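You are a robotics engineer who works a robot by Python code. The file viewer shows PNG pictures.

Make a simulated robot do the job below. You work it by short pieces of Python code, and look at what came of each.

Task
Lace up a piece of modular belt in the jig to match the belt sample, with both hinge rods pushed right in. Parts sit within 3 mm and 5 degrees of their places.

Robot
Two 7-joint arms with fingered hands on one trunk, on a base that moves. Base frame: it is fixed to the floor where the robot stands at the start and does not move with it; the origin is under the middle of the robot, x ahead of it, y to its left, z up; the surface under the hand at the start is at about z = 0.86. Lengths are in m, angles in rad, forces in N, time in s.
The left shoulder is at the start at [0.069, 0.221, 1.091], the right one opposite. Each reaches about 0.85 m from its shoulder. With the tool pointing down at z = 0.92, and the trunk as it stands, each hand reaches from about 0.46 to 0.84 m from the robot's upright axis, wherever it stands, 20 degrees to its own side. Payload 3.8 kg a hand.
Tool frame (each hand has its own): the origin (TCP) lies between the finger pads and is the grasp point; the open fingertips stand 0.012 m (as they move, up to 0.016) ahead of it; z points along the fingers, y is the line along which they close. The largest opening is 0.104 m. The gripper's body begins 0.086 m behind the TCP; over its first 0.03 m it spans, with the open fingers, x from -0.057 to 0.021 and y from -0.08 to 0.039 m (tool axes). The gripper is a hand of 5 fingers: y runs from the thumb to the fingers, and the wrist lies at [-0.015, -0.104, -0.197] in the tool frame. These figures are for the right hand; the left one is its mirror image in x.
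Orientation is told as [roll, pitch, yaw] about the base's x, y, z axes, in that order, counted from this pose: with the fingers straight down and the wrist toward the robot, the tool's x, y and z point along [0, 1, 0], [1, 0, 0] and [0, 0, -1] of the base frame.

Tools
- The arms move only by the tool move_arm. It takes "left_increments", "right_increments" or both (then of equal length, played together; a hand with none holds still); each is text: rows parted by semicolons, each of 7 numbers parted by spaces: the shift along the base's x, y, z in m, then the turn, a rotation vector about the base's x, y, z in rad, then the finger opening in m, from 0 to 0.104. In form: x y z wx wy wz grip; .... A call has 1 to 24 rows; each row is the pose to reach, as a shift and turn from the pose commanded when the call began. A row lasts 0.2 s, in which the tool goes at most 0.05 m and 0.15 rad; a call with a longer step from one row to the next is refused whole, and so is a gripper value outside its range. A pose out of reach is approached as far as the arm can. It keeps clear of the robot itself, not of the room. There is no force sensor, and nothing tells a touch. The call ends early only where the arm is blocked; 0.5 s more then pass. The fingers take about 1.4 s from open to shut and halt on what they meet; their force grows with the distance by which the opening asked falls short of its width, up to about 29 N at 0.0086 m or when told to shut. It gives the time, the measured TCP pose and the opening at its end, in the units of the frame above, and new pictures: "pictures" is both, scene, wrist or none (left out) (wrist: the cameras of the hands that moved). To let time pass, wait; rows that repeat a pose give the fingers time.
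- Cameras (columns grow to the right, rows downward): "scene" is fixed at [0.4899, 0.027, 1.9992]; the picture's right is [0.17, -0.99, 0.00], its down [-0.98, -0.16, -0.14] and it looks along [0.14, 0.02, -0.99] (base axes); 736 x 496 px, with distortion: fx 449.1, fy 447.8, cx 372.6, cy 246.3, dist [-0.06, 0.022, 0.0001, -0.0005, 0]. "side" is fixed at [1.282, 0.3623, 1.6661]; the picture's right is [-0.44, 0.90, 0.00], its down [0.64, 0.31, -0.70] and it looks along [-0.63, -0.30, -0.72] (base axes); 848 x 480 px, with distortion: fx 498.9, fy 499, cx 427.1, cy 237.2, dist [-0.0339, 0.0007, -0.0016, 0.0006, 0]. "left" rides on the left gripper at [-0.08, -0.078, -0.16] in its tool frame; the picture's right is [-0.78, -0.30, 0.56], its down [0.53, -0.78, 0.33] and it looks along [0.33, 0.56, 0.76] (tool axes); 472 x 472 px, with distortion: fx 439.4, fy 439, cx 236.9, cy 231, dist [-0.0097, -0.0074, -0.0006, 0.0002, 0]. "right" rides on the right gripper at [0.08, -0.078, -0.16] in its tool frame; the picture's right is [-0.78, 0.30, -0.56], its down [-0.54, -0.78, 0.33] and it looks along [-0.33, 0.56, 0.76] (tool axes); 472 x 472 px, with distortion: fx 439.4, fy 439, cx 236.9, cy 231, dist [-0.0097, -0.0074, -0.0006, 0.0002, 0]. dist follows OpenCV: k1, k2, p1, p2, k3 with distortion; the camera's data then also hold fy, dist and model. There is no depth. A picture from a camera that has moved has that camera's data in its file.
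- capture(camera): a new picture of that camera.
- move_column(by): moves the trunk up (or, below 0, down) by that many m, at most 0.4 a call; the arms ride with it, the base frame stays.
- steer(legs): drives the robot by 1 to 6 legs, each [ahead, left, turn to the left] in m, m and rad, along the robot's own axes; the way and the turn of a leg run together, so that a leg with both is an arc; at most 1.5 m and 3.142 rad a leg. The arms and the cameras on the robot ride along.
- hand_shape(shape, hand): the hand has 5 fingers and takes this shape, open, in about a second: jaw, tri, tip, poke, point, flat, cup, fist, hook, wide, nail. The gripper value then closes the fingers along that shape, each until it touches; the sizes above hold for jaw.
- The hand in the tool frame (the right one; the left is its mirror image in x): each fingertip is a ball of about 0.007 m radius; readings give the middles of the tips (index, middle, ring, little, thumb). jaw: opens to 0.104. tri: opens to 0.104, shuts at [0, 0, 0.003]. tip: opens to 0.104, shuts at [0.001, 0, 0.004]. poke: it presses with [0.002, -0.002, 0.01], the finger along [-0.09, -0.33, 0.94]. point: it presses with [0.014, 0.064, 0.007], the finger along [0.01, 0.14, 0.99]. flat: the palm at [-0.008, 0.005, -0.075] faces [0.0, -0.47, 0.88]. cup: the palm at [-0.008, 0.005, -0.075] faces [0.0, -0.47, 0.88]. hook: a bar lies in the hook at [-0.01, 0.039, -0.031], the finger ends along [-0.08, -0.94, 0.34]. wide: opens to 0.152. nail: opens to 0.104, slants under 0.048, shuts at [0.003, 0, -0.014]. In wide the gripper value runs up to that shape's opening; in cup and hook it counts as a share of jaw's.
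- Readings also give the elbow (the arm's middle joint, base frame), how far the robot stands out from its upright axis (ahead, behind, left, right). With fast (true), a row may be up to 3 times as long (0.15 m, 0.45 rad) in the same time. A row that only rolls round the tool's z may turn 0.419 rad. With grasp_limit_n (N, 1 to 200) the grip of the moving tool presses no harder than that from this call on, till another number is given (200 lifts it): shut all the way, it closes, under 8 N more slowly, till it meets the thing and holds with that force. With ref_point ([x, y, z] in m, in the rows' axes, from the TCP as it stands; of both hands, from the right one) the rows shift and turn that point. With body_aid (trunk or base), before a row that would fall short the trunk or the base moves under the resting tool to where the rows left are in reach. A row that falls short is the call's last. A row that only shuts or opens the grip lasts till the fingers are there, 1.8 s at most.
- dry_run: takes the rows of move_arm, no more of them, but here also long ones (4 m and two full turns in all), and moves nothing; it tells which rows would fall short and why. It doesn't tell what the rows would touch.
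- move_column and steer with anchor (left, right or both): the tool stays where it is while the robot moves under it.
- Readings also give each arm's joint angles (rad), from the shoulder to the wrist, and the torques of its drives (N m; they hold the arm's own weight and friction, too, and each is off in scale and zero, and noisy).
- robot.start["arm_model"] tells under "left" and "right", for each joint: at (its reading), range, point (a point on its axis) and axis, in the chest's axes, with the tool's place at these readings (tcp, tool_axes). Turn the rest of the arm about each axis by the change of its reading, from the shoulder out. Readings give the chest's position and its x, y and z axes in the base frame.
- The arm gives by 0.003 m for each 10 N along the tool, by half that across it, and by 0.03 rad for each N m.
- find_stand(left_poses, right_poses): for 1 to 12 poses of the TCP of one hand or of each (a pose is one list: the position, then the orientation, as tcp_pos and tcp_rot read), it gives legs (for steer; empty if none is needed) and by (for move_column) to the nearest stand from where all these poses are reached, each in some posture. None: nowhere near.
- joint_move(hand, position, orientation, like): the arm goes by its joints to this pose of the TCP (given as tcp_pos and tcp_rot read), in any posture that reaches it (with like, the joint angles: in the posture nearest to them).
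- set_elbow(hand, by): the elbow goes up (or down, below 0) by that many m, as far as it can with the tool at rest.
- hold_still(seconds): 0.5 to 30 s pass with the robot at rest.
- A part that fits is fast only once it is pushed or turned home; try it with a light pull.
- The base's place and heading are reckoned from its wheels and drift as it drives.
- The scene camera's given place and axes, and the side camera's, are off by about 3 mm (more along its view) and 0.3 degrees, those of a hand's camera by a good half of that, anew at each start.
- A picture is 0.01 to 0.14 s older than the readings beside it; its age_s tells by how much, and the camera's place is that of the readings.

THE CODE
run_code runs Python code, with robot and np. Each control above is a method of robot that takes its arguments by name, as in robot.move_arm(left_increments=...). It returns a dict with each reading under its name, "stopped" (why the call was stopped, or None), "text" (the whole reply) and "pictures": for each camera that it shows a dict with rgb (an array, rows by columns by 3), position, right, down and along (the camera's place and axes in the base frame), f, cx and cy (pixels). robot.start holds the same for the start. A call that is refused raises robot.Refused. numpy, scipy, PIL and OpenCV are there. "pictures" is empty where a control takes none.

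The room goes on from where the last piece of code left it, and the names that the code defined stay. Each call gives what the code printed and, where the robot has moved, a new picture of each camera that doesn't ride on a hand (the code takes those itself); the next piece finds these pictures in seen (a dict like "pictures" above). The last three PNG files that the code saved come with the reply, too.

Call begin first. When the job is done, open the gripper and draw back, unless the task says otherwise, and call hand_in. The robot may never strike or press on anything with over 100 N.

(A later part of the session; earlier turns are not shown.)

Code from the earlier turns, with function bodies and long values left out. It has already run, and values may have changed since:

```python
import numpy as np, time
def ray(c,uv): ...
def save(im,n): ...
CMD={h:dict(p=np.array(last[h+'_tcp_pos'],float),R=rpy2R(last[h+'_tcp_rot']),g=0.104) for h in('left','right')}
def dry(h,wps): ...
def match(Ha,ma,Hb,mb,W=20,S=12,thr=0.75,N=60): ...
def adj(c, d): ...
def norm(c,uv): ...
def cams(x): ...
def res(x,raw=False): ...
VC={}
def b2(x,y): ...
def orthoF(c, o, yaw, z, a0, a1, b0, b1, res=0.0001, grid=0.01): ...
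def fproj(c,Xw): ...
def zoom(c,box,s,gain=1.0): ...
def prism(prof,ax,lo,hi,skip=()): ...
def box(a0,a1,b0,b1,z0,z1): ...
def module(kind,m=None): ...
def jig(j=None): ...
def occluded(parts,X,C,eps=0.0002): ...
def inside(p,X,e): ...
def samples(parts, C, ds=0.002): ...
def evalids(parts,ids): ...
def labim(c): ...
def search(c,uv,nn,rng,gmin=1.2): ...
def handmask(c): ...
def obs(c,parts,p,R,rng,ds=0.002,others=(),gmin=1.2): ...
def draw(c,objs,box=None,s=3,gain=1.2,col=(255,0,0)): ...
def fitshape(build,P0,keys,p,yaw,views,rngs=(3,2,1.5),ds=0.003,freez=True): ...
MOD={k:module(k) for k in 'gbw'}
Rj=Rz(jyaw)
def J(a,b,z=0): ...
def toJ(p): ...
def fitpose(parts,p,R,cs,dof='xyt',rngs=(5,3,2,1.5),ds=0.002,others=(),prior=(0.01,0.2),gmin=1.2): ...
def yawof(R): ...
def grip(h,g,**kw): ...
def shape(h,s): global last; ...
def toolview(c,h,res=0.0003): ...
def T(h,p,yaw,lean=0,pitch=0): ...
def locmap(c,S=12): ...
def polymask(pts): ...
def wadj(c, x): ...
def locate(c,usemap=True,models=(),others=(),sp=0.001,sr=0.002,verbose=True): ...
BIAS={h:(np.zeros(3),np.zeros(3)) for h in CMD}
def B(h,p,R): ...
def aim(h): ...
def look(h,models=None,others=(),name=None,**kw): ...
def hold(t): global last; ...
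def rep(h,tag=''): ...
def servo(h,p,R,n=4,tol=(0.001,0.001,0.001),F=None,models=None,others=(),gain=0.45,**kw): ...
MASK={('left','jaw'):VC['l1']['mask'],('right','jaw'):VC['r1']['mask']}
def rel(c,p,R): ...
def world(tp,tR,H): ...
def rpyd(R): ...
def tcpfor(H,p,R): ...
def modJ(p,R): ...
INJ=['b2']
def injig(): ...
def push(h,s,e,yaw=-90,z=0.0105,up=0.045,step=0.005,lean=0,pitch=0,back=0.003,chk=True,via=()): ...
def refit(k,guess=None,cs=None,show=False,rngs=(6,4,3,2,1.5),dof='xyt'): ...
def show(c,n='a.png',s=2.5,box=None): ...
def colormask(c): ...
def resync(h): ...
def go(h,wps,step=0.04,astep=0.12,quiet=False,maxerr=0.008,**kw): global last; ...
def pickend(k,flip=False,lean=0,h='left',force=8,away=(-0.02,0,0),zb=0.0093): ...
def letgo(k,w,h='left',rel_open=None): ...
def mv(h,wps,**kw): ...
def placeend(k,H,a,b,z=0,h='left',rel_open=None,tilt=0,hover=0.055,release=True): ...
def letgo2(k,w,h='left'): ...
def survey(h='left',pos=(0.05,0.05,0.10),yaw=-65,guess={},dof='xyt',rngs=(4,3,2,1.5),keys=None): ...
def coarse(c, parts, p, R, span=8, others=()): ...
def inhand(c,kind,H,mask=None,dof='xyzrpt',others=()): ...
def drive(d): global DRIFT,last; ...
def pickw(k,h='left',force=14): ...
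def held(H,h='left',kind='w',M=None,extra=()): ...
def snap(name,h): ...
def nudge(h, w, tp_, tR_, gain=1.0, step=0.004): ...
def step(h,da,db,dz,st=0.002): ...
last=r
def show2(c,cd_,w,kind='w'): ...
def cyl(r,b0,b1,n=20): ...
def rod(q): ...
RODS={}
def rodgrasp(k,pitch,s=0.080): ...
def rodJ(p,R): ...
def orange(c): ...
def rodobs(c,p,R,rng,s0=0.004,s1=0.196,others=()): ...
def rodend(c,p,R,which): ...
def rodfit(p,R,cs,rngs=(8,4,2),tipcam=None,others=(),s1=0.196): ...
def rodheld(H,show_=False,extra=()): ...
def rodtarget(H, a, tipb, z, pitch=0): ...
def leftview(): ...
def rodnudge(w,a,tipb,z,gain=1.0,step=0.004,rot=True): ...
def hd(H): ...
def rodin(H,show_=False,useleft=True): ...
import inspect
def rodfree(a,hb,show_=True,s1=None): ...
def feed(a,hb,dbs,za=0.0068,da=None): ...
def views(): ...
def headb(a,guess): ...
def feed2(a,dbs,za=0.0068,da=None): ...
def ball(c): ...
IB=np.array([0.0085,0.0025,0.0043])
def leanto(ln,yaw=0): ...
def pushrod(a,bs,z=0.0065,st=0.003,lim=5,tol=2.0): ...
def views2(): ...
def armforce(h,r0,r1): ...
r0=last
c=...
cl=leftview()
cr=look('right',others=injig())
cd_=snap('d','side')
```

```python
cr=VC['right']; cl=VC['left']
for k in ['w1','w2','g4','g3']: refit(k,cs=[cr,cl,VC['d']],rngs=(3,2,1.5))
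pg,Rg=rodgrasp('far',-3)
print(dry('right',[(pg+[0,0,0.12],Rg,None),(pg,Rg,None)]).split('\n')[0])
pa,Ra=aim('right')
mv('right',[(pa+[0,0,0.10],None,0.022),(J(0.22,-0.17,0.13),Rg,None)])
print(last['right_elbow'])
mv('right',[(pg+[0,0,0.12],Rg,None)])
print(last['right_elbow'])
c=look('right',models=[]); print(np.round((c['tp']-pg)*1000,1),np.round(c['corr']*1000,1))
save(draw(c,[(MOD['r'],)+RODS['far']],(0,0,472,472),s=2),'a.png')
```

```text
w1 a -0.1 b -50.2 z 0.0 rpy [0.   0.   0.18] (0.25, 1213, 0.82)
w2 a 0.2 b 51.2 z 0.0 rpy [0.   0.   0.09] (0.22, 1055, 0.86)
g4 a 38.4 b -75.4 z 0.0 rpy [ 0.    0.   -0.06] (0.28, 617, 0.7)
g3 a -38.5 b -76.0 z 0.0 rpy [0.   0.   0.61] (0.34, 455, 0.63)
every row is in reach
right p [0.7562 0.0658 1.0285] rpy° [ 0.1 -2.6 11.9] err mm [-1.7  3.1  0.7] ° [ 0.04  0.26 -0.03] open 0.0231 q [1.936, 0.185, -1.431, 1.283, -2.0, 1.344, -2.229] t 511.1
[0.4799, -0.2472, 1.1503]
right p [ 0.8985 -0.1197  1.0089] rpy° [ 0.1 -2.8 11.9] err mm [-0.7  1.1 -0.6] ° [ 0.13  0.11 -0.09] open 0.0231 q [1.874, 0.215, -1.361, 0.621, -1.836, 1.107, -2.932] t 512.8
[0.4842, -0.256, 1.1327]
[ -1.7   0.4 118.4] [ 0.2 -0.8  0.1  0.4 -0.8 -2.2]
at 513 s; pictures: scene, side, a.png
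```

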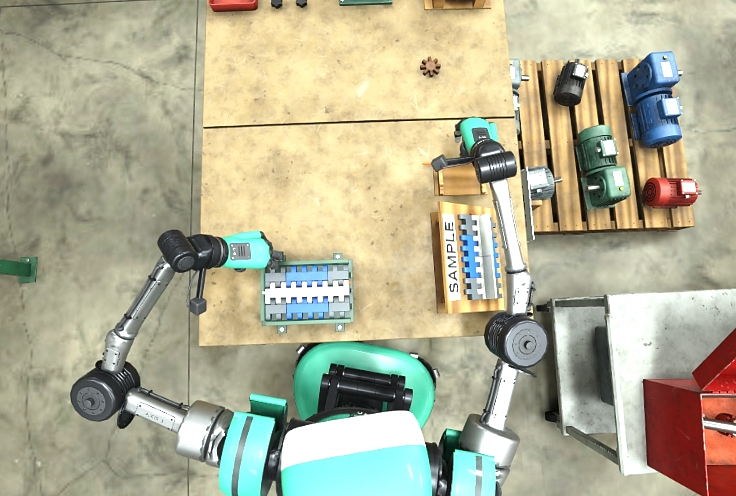

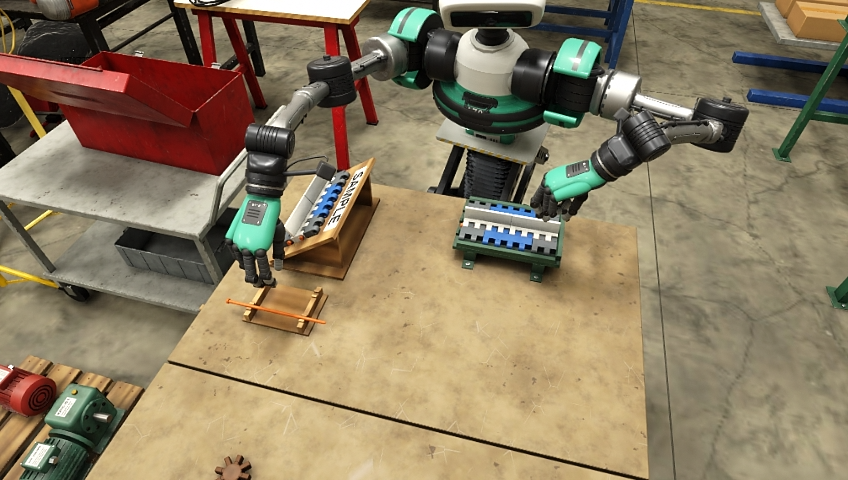

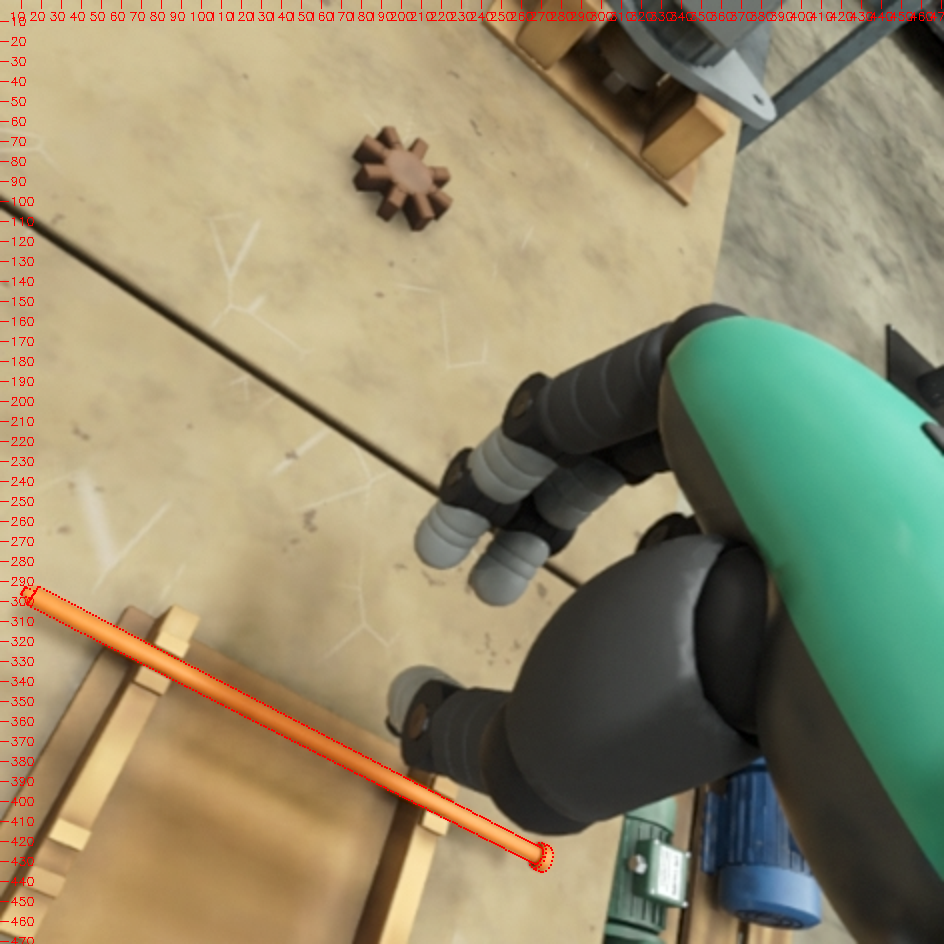

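```python
pg2=pg+[0,0,0.0012]
c=servo('right',pg2+[0,0,0.04],Rg,n=3,F=Rj,models=[(MOD['r'],)+RODS['far']],step=0.02); print(last['right_elbow'])
c1=c; c1['mask']=MASK['right','tri']; cd_=snap('d','side'); cs_=snap('s','scene')
save(np.hstack([draw(c,[(MOD['r'],)+RODS['far']],(0,100,400,472),s=2.2)[:800],draw(cd_,[(MOD['r'],)+RODS['far']],(200,100,400,360),s=3.1)[:800]]),'a.png')
```

```text
servo right err mm [-0.22 -0.94 -0.35] ° [-0.02  0.22 -0.02] corr [-0.2 -0.5 -0.1]
[0.484, -0.2694, 1.0999]
at 514 s; pictures: scene, side, a.png
```

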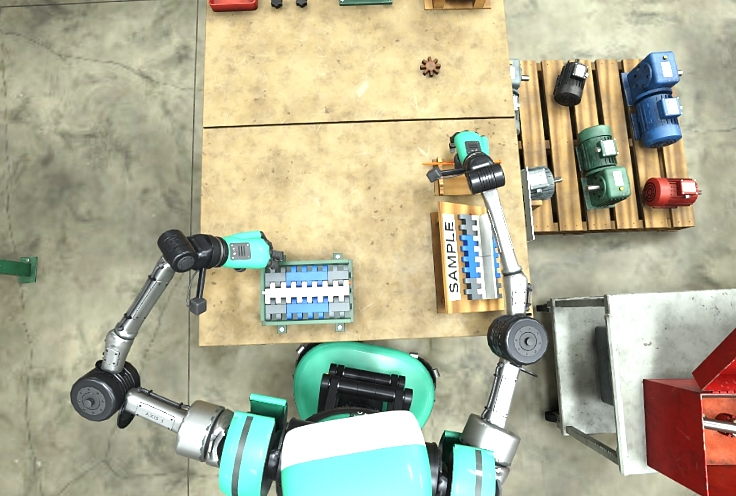

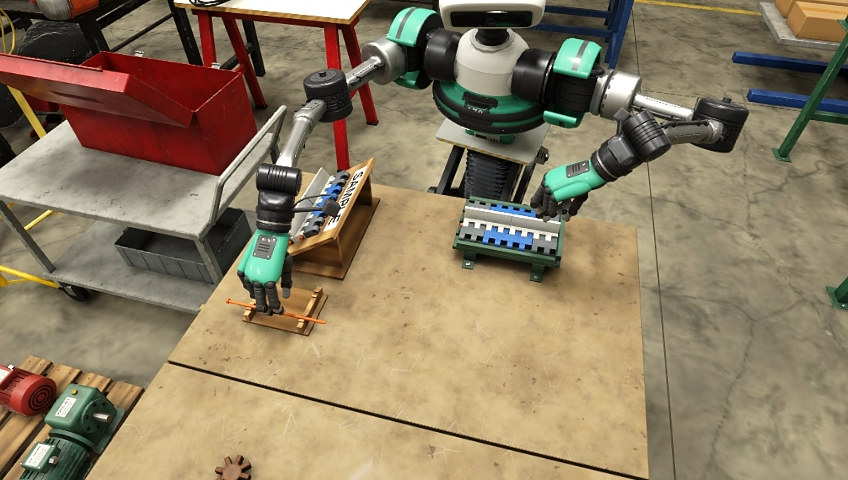

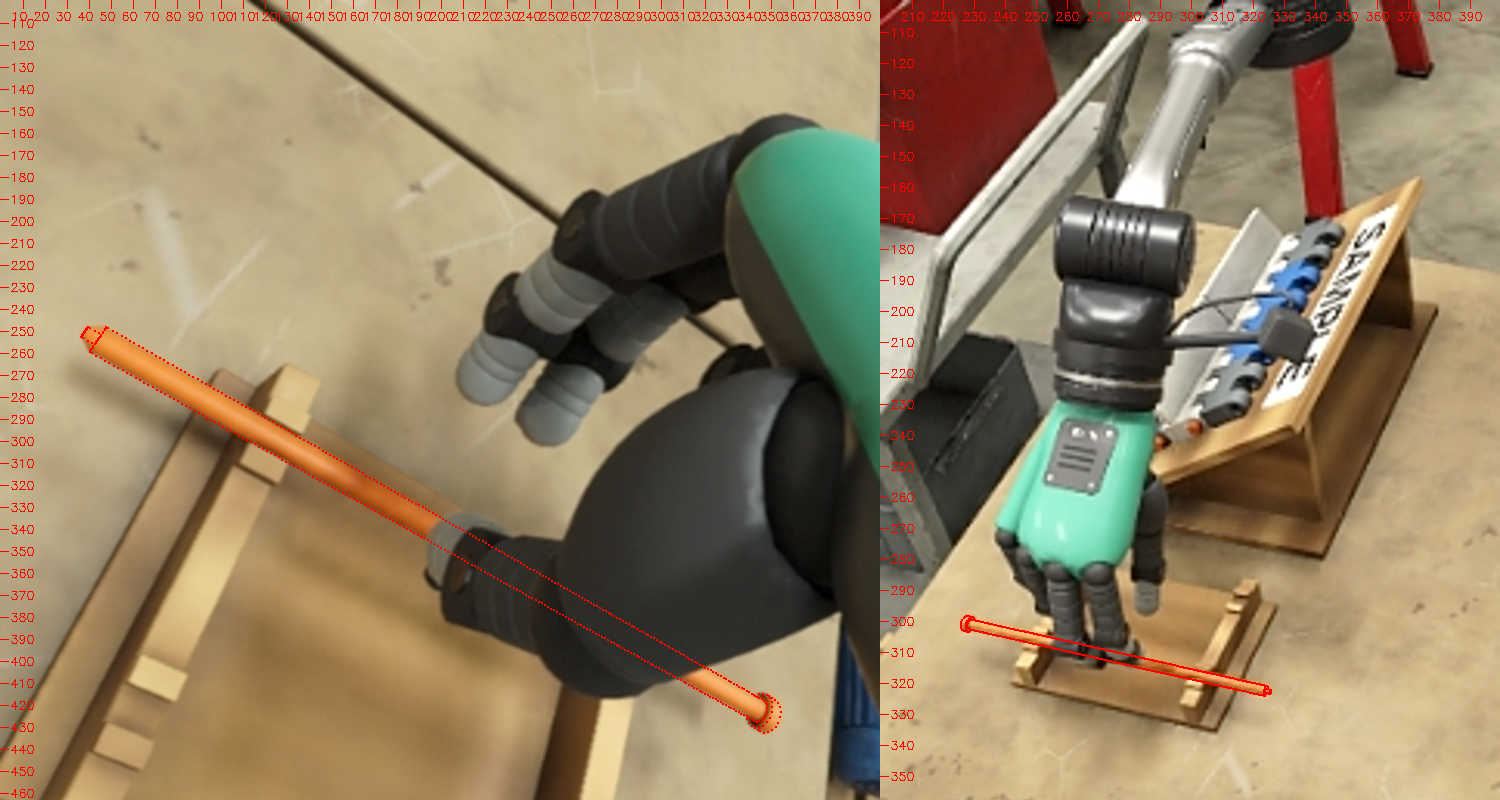

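```python
c=servo('right',pg2,Rg,n=4,F=Rj,tol=(0.0009,0.002,0.0006),models=[(MOD['r'],)+RODS['far']],step=0.01); print(last['right_elbow'])
c['mask']=MASK['right','tri']; cd_=snap('d','side')
p,R,e=rodfit(*RODS['far'],[c,c1,cd_],rngs=(3,2)); H=rel(c,p,R); print(rodJ(p,R),e); hd(H)
save(np.hstack([draw(c,[(MOD['r'],)+RODS['far']],(0,100,400,472),s=2.2)[:800],draw(cd_,[(MOD['r'],)+RODS['far']],(200,100,400,360),s=3.1)[:800]]),'a.png')
```

```text
servo right err mm [-1.94 -0.85 -1.61] ° [-0.01  0.16 -0.03] corr [ 0.8  0.2 -0.2]
 servo right err mm [-0.38 -0.72  0.58] ° [ 0.06  0.17 -0.05] corr [ 0.2 -1.1  0.3]
[0.4813, -0.2744, 1.0801]
tip [ 320.1 -298.5  -11.6] head [ 320.2 -500.3  -11.9] yaw 0.02 rise 0.10 ([53, 49, 59], 0.23, None)
   inhand dir° [-0.02 -0.04] axis [ 0.  -0.5  5.1] tip x 80.7 hand rpy [ 0.06 -2.83 11.8 ] cmd [-0.03 -2.9  11.97]
at 516 s; pictures: scene, side, a.png
```

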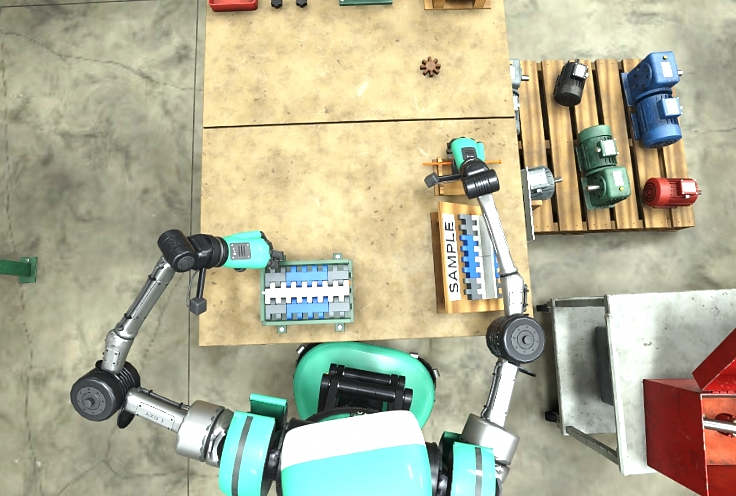

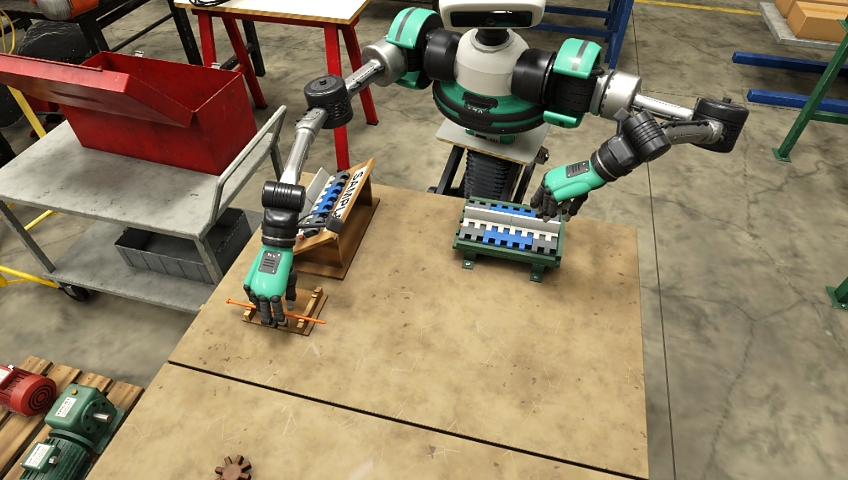

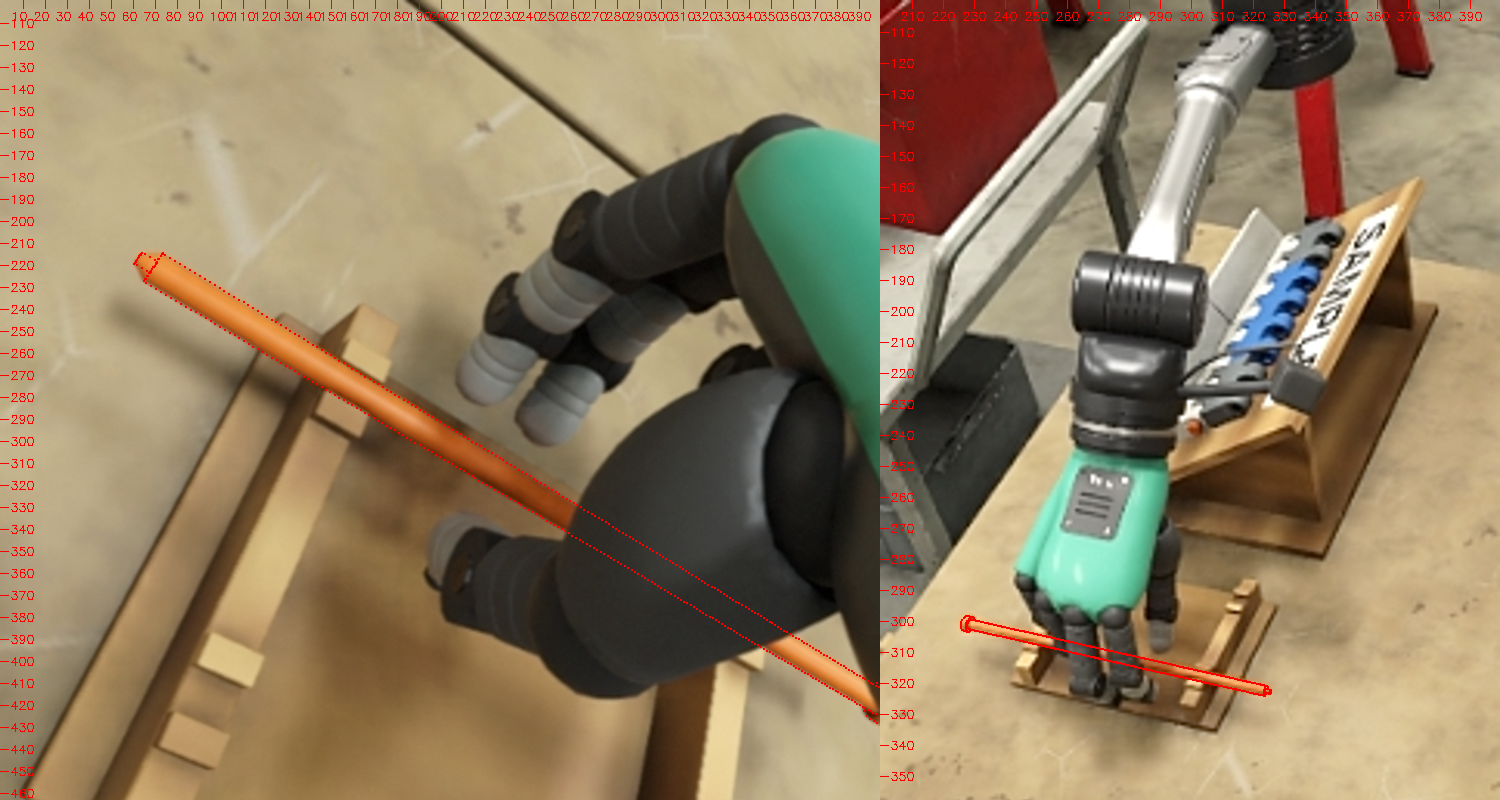

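```python
step('right',0,0,-0.7)
c=look('right',models=[(MOD['r'],)+RODS['far']]); hd(rel(c,*RODS['far']))
r=grip('right',0.0,grasp_limit_n=5); print(r['right_opening'],r['right_fingertips'])
c=look('right',models=[]); c['mask']=MASK['right','tri']; cd_=snap('d','side')
p,R,e=rodfit(*RODS['far'],[c,cd_],rngs=(6,3,2),tipcam=c); H=rel(c,p,R); print(rodJ(p,R),e); hd(H)
save(np.hstack([draw(c,[(MOD['r'],p,R)],(0,100,400,472),s=2.2)[:800],draw(cd_,[(MOD['r'],p,R)],(200,220,360,360),s=5.8)[:800]]),'a.png')
```

```text
inhand dir° [-0.03  0.07] axis [ 0.  -0.8  4.4] tip x 80.6 hand rpy [ 0.07 -2.82 11.82] cmd [-0.03 -2.9  11.97]
0.001 [[0.0091, 0.0069, 0.004], [-0.0086, 0.0059, 0.0045], [-0.0245, -0.0072, -0.0567], [-0.0365, -0.0081, -0.0628], [0.0003, -0.0111, 0.0034]]
tip [ 319.9 -298.5  -12.6] head [ 319.5 -500.3  -12. ] yaw -0.10 rise -0.16 ([46, 63], 0.19, np.float64(-0.0))
   inhand dir° [0.14 0.26] axis [ 0.  -1.5  5.2] tip x 80.6 hand rpy [ 0.1  -2.89 11.86] cmd [-0.03 -2.9  11.97]
at 518 s; pictures: scene, side, a.png
```

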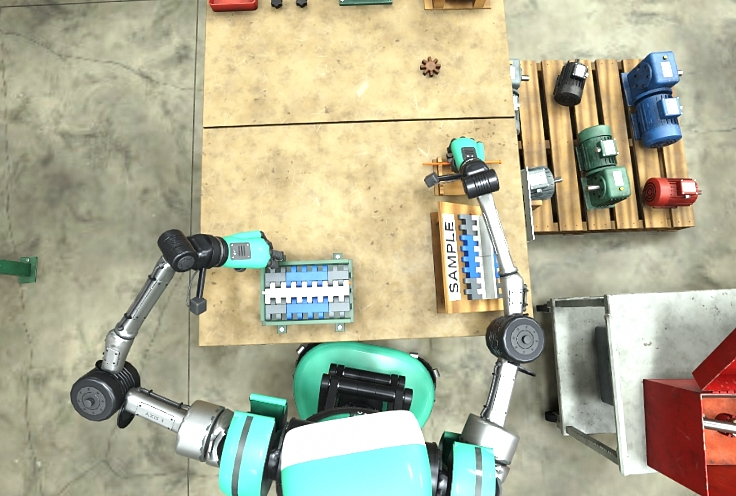

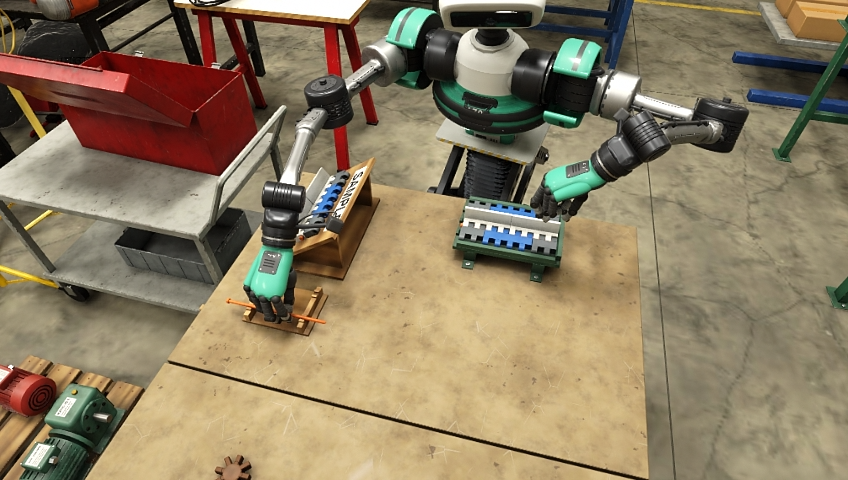

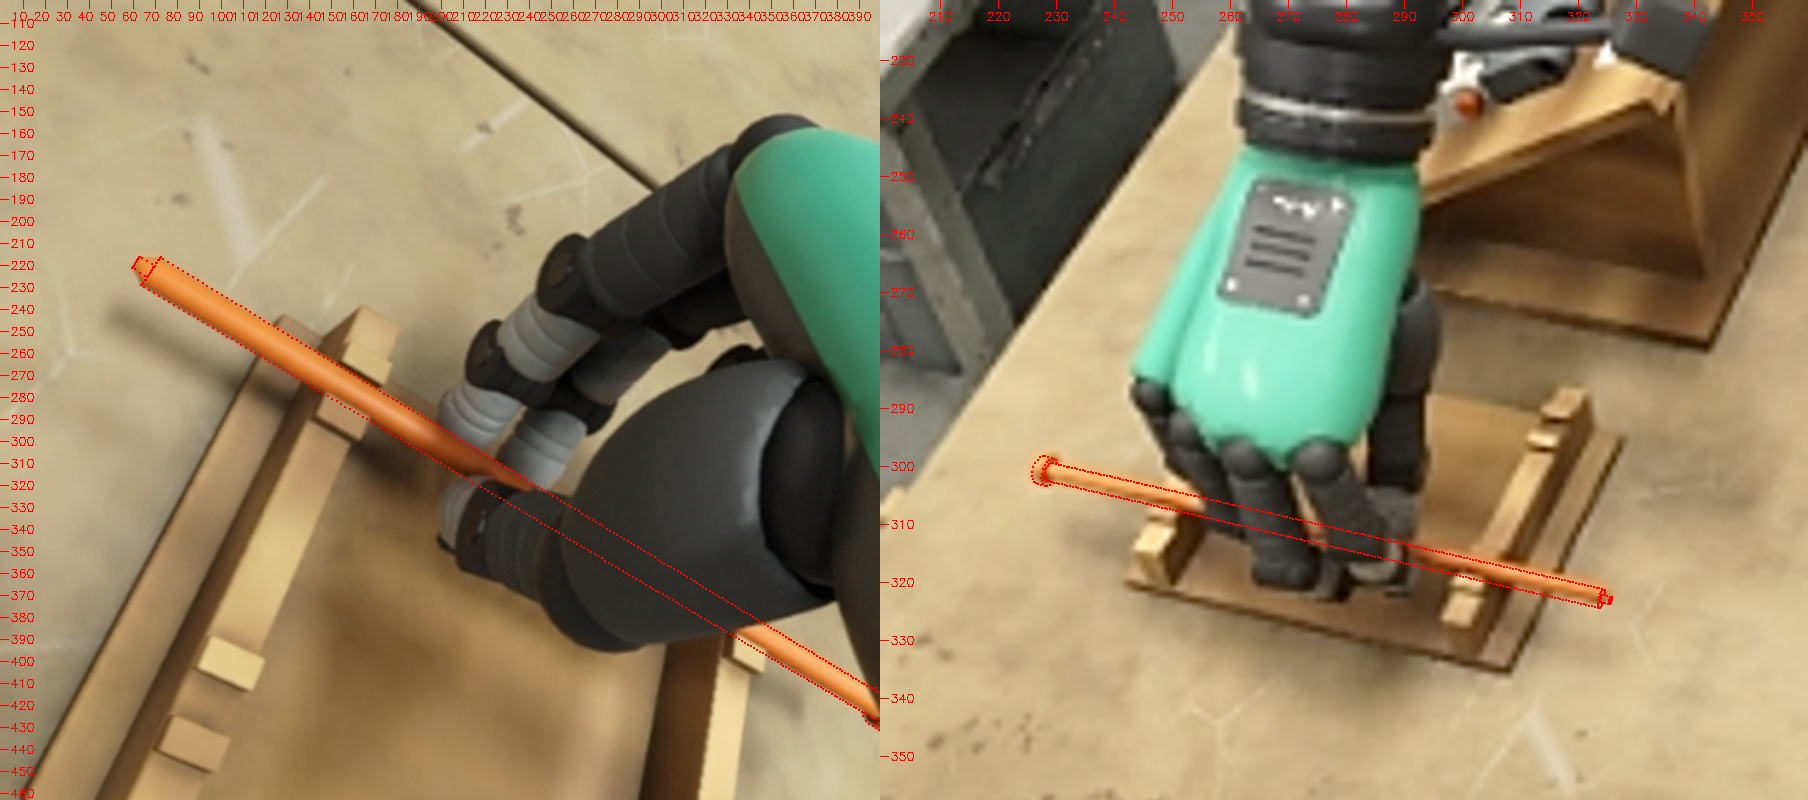

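```python
def rodnow(H,show_=True):
    c=look('right',models=[]); c['mask']=MASK['right','tri']; cd_=snap('d','side')
    p,R,e=rodfit(*world(c['tp'],c['tR'],H),[c,cd_],rngs=(8,4,2),tipcam=c); H=rel(c,p,R); print(rodJ(p,R),e,last['right_opening'],np.round(np.array(last['right_fingertips'])[[0,1,4]]*1000,1).tolist()); hd(H)
    if show_:
        u=fproj(cd_,np.array([c['tp']]))[0].astype(int)
        save(np.hstack([draw(c,[(MOD['r'],p,R)],(0,100,400,472),s=2.2)[:800],draw(cd_,[(MOD['r'],p,R)],(u[0]-80,u[1]-90,u[0]+80,u[1]+50),s=5.8)[:800]]),'a.png')
    return c,H
step('right',0,0,4,0.002); c,H=rodnow(H,False)
hold(3); c,H=rodnow(H)
```

```text
tip [ 318.3 -299.1   -5.3] head [ 320.2 -500.8  -13.7] yaw 0.52 rise 2.41 ([52, 66], 0.24, np.float64(-0.2)) 0.0 [[9.1, 5.3, 4.1], [-9.5, 5.8, 4.4], [0.3, -11.1, 3.4]]
   inhand dir° [-0.31 -2.4 ] axis [ 0.  -1.4  5.6] tip x 80.2 hand rpy [ 0.03 -2.84 11.89] cmd [-0.03 -2.9  11.97]
tip [ 318.3 -298.8   -4.4] head [ 320.4 -500.4  -13.3] yaw 0.58 rise 2.52 ([41, 59], 0.23, np.float64(0.2)) 0.0003 [[8.4, 7.1, 4.2], [-7.9, 6.5, 3.9], [0.3, -11.1, 3.4]]
   inhand dir° [-0.35 -2.52] axis [ 0.  -1.4  4.7] tip x 80.4 hand rpy [ 0.03 -2.83 11.91] cmd [-0.03 -2.9  11.97]
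at 522 s; pictures: scene, side, a.png
```

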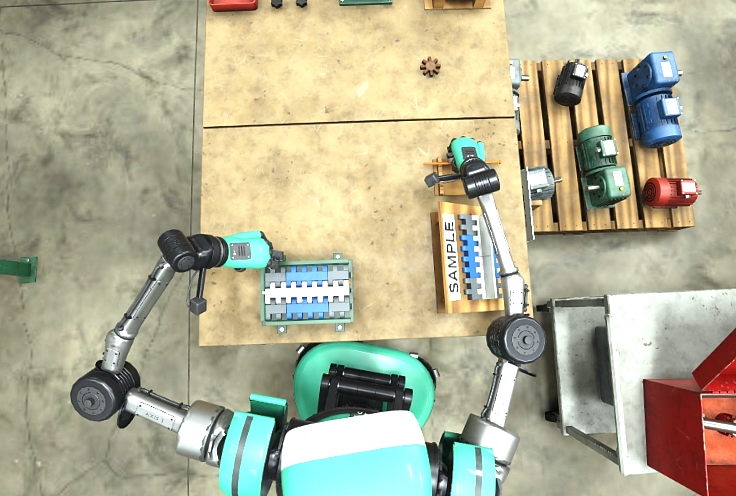

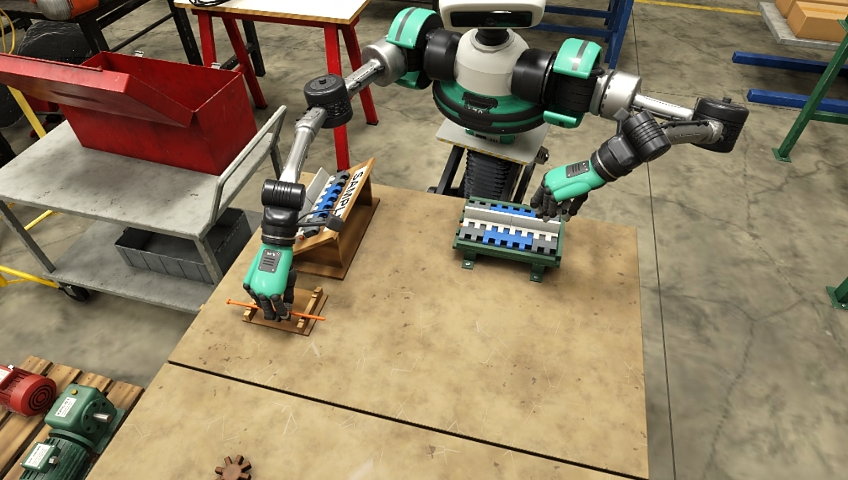

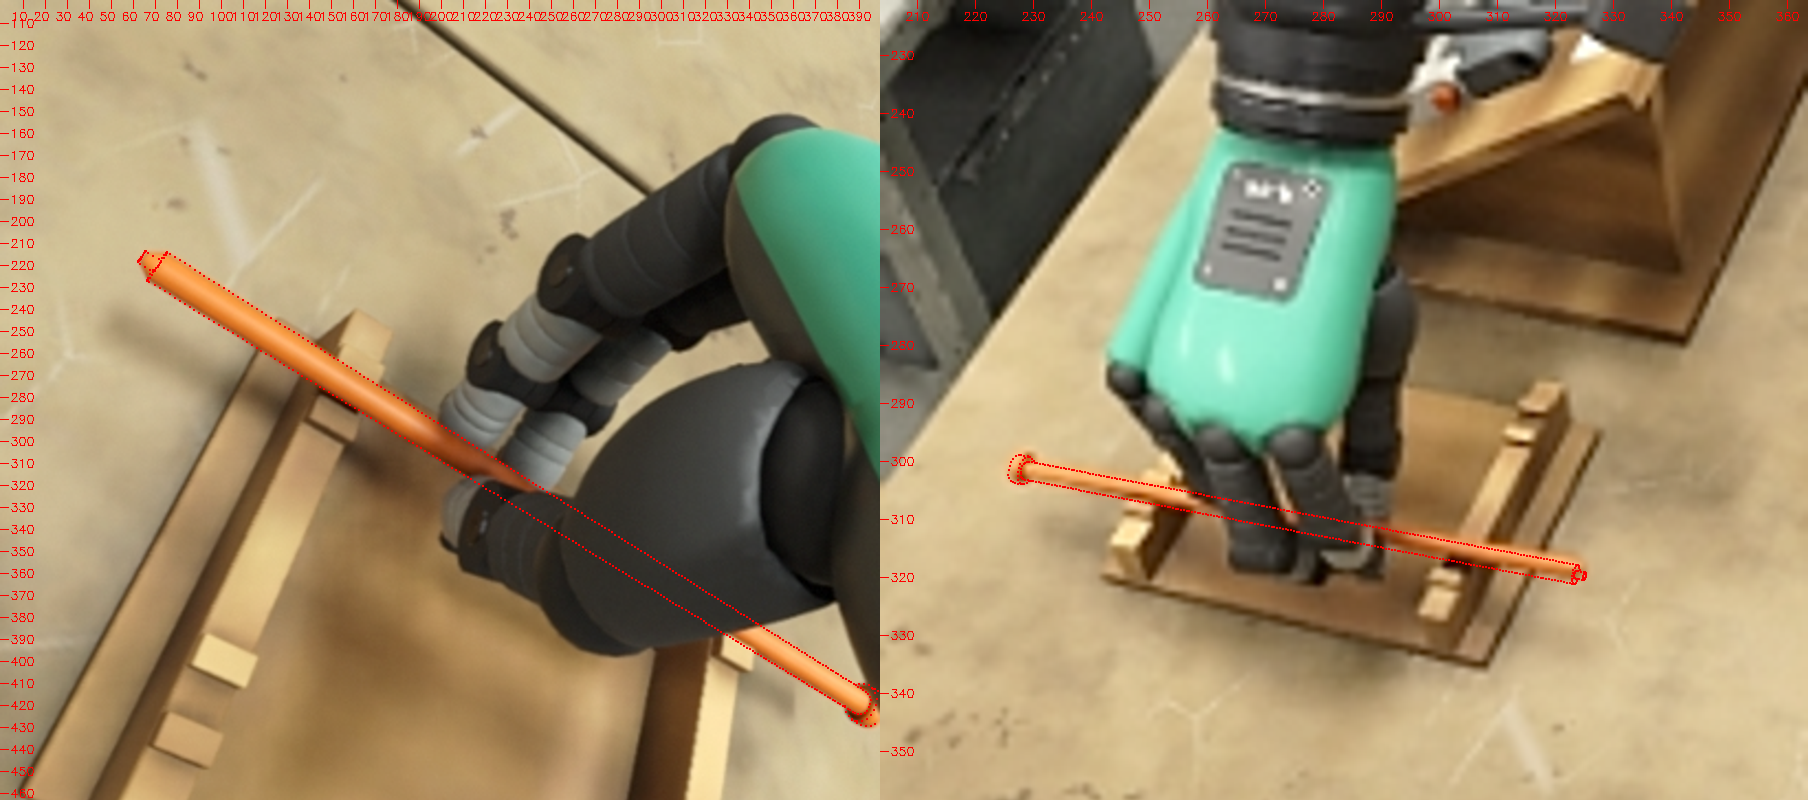

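```python
step('right',0,0,-4,0.002); grip('right',0.016)
c=look('right',models=[]); c['mask']=MASK['right','tri']; cd_=snap('d','side')
p,R,e=rodfit(*RODS['far'],[c,cd_],rngs=(6,3,2),tipcam=c); print(rodJ(p,R),e); hd(rel(c,p,R))
c=look('right',models=[(MOD['r'],)+RODS['far']]); hd(rel(c,*RODS['far']))
```

```text
tip [ 319.9 -298.4  -12. ] head [ 320.8 -500.2  -11.6] yaw 0.26 rise -0.10 ([59, 64], 0.3, np.float64(0.1))
   inhand dir° [-0.19  0.14] axis [0.  0.4 5.4] tip x 80.4 hand rpy [ 0.04 -2.84 11.88] cmd [-0.03 -2.9  11.97]
   inhand dir° [-0.11  0.16] axis [0.  0.  4.5] tip x 80.2 hand rpy [ 0.17 -2.82 11.74] cmd [-0.03 -2.9  11.97]
at 525 s; pictures: scene, side
```

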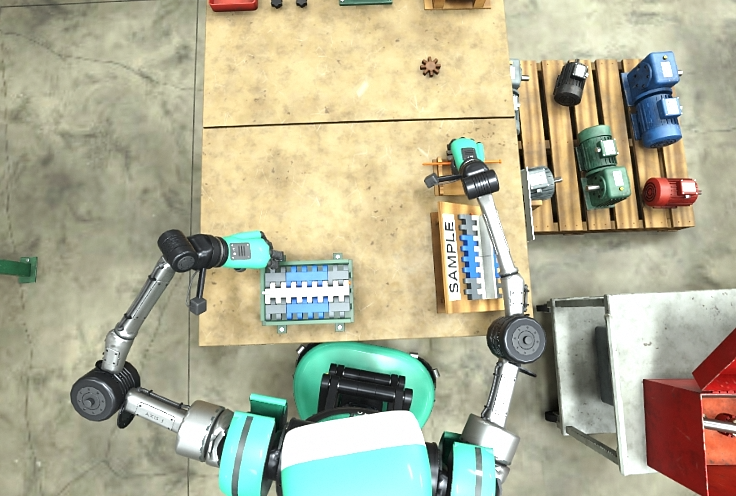

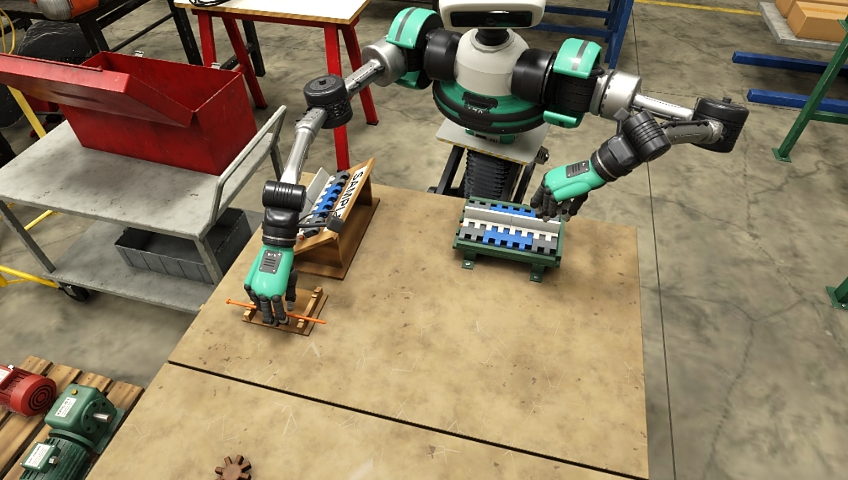

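```python
step('right',0.3,0,-1.5)
c=look('right',models=[(MOD['r'],)+RODS['far']]); H=rel(c,*RODS['far']); hd(H)
r=grip('right',0.0,grasp_limit_n=12); c,H=rodnow(H,False)
if r['right_opening']>0.002:
    step('right',0,0,4,0.002); c,H=rodnow(H,False)
hold(2); c,H=rodnow(H)
```

```text
inhand dir° [-0.08  0.19] axis [ 0.  -0.   3.3] tip x 80.2 hand rpy [ 0.2  -2.75 11.77] cmd [-0.03 -2.9  11.97]
tip [ 319.7 -298.3  -12.5] head [ 319.4 -500.1  -10.8] yaw -0.09 rise -0.49 ([34, 66], 0.25, np.float64(0.2)) 0.0 [[8.4, 5.9, 5.4], [-8.8, 7.1, 2.5], [-0.3, -8.5, 3.0]]
   inhand dir° [0.07 0.54] axis [ 0.  -1.   4.1] tip x 80.3 hand rpy [ 0.05 -2.83 11.81] cmd [-0.03 -2.9  11.97]
tip [ 312.4 -301.6   -9.3] head [ 345.6 -499.8    8.9] yaw 9.50 rise -5.18 ([28, 7], 0.32, None) 0.0 [[7.9, 4.3, 3.5], [-8.9, 4.5, 1.7], [-0.1, -2.5, 1.3]]
   inhand dir° [-9.59  4.77] axis [ 0.   5.7 -5.3] tip x 77.1 hand rpy [ 0.06 -2.81 11.88] cmd [-0.03 -2.9  11.97]
at 528 s; pictures: scene, side, a.png
```

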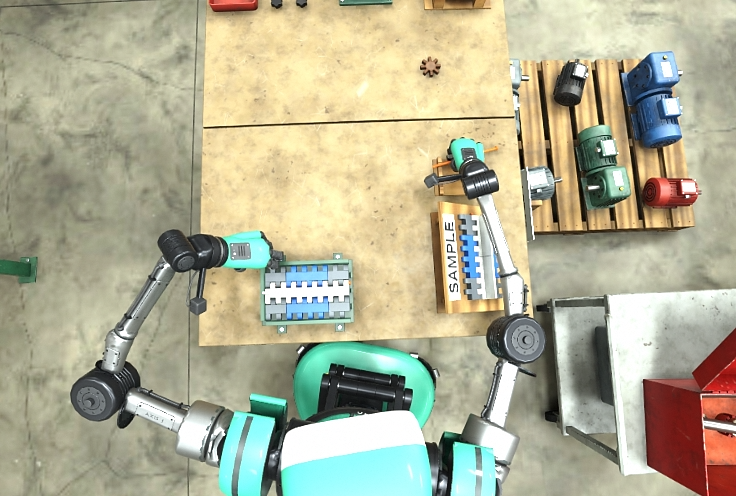

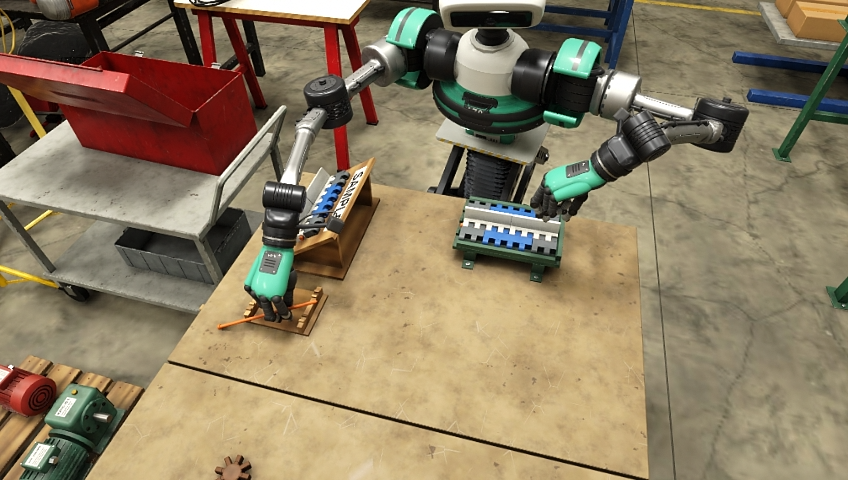

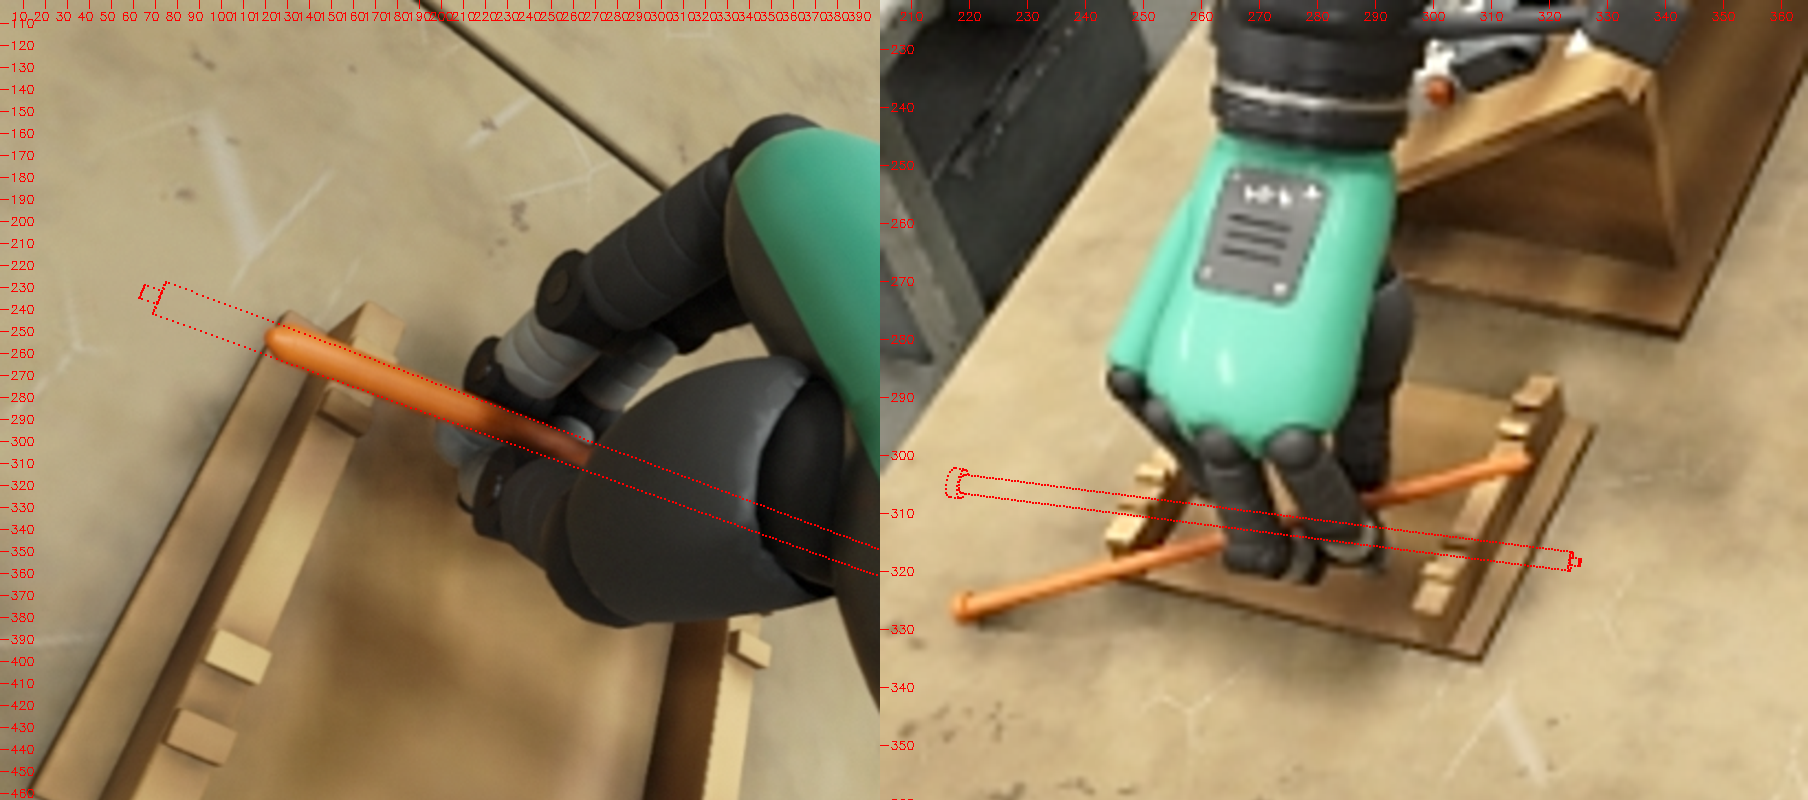

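```python
c=look('right',models=[]); c['mask']=MASK['right','tri']; cd_=snap('d','side'); cs_=snap('s','scene')
save(zoom(c,(0,0,472,472),2),'a.png'); save(zoom(cd_,(200,260,340,350),9),'b.png'); save(zoom(cs_,(410,120,520,210),9),'c.png')
print(last['right_fingertips'],np.round(toJ(c['tp'])*1000,1))
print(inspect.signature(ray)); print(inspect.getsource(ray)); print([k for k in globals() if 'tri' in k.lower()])
```

```text
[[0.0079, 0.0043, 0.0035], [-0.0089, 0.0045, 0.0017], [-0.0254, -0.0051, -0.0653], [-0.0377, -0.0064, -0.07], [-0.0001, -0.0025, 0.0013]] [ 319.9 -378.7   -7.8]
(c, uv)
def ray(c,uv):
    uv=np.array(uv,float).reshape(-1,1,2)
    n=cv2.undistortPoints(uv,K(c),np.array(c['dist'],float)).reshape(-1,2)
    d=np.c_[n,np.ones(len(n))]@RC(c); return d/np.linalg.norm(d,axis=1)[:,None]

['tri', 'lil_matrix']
at 528 s; pictures: a.png, b.png, c.png
```

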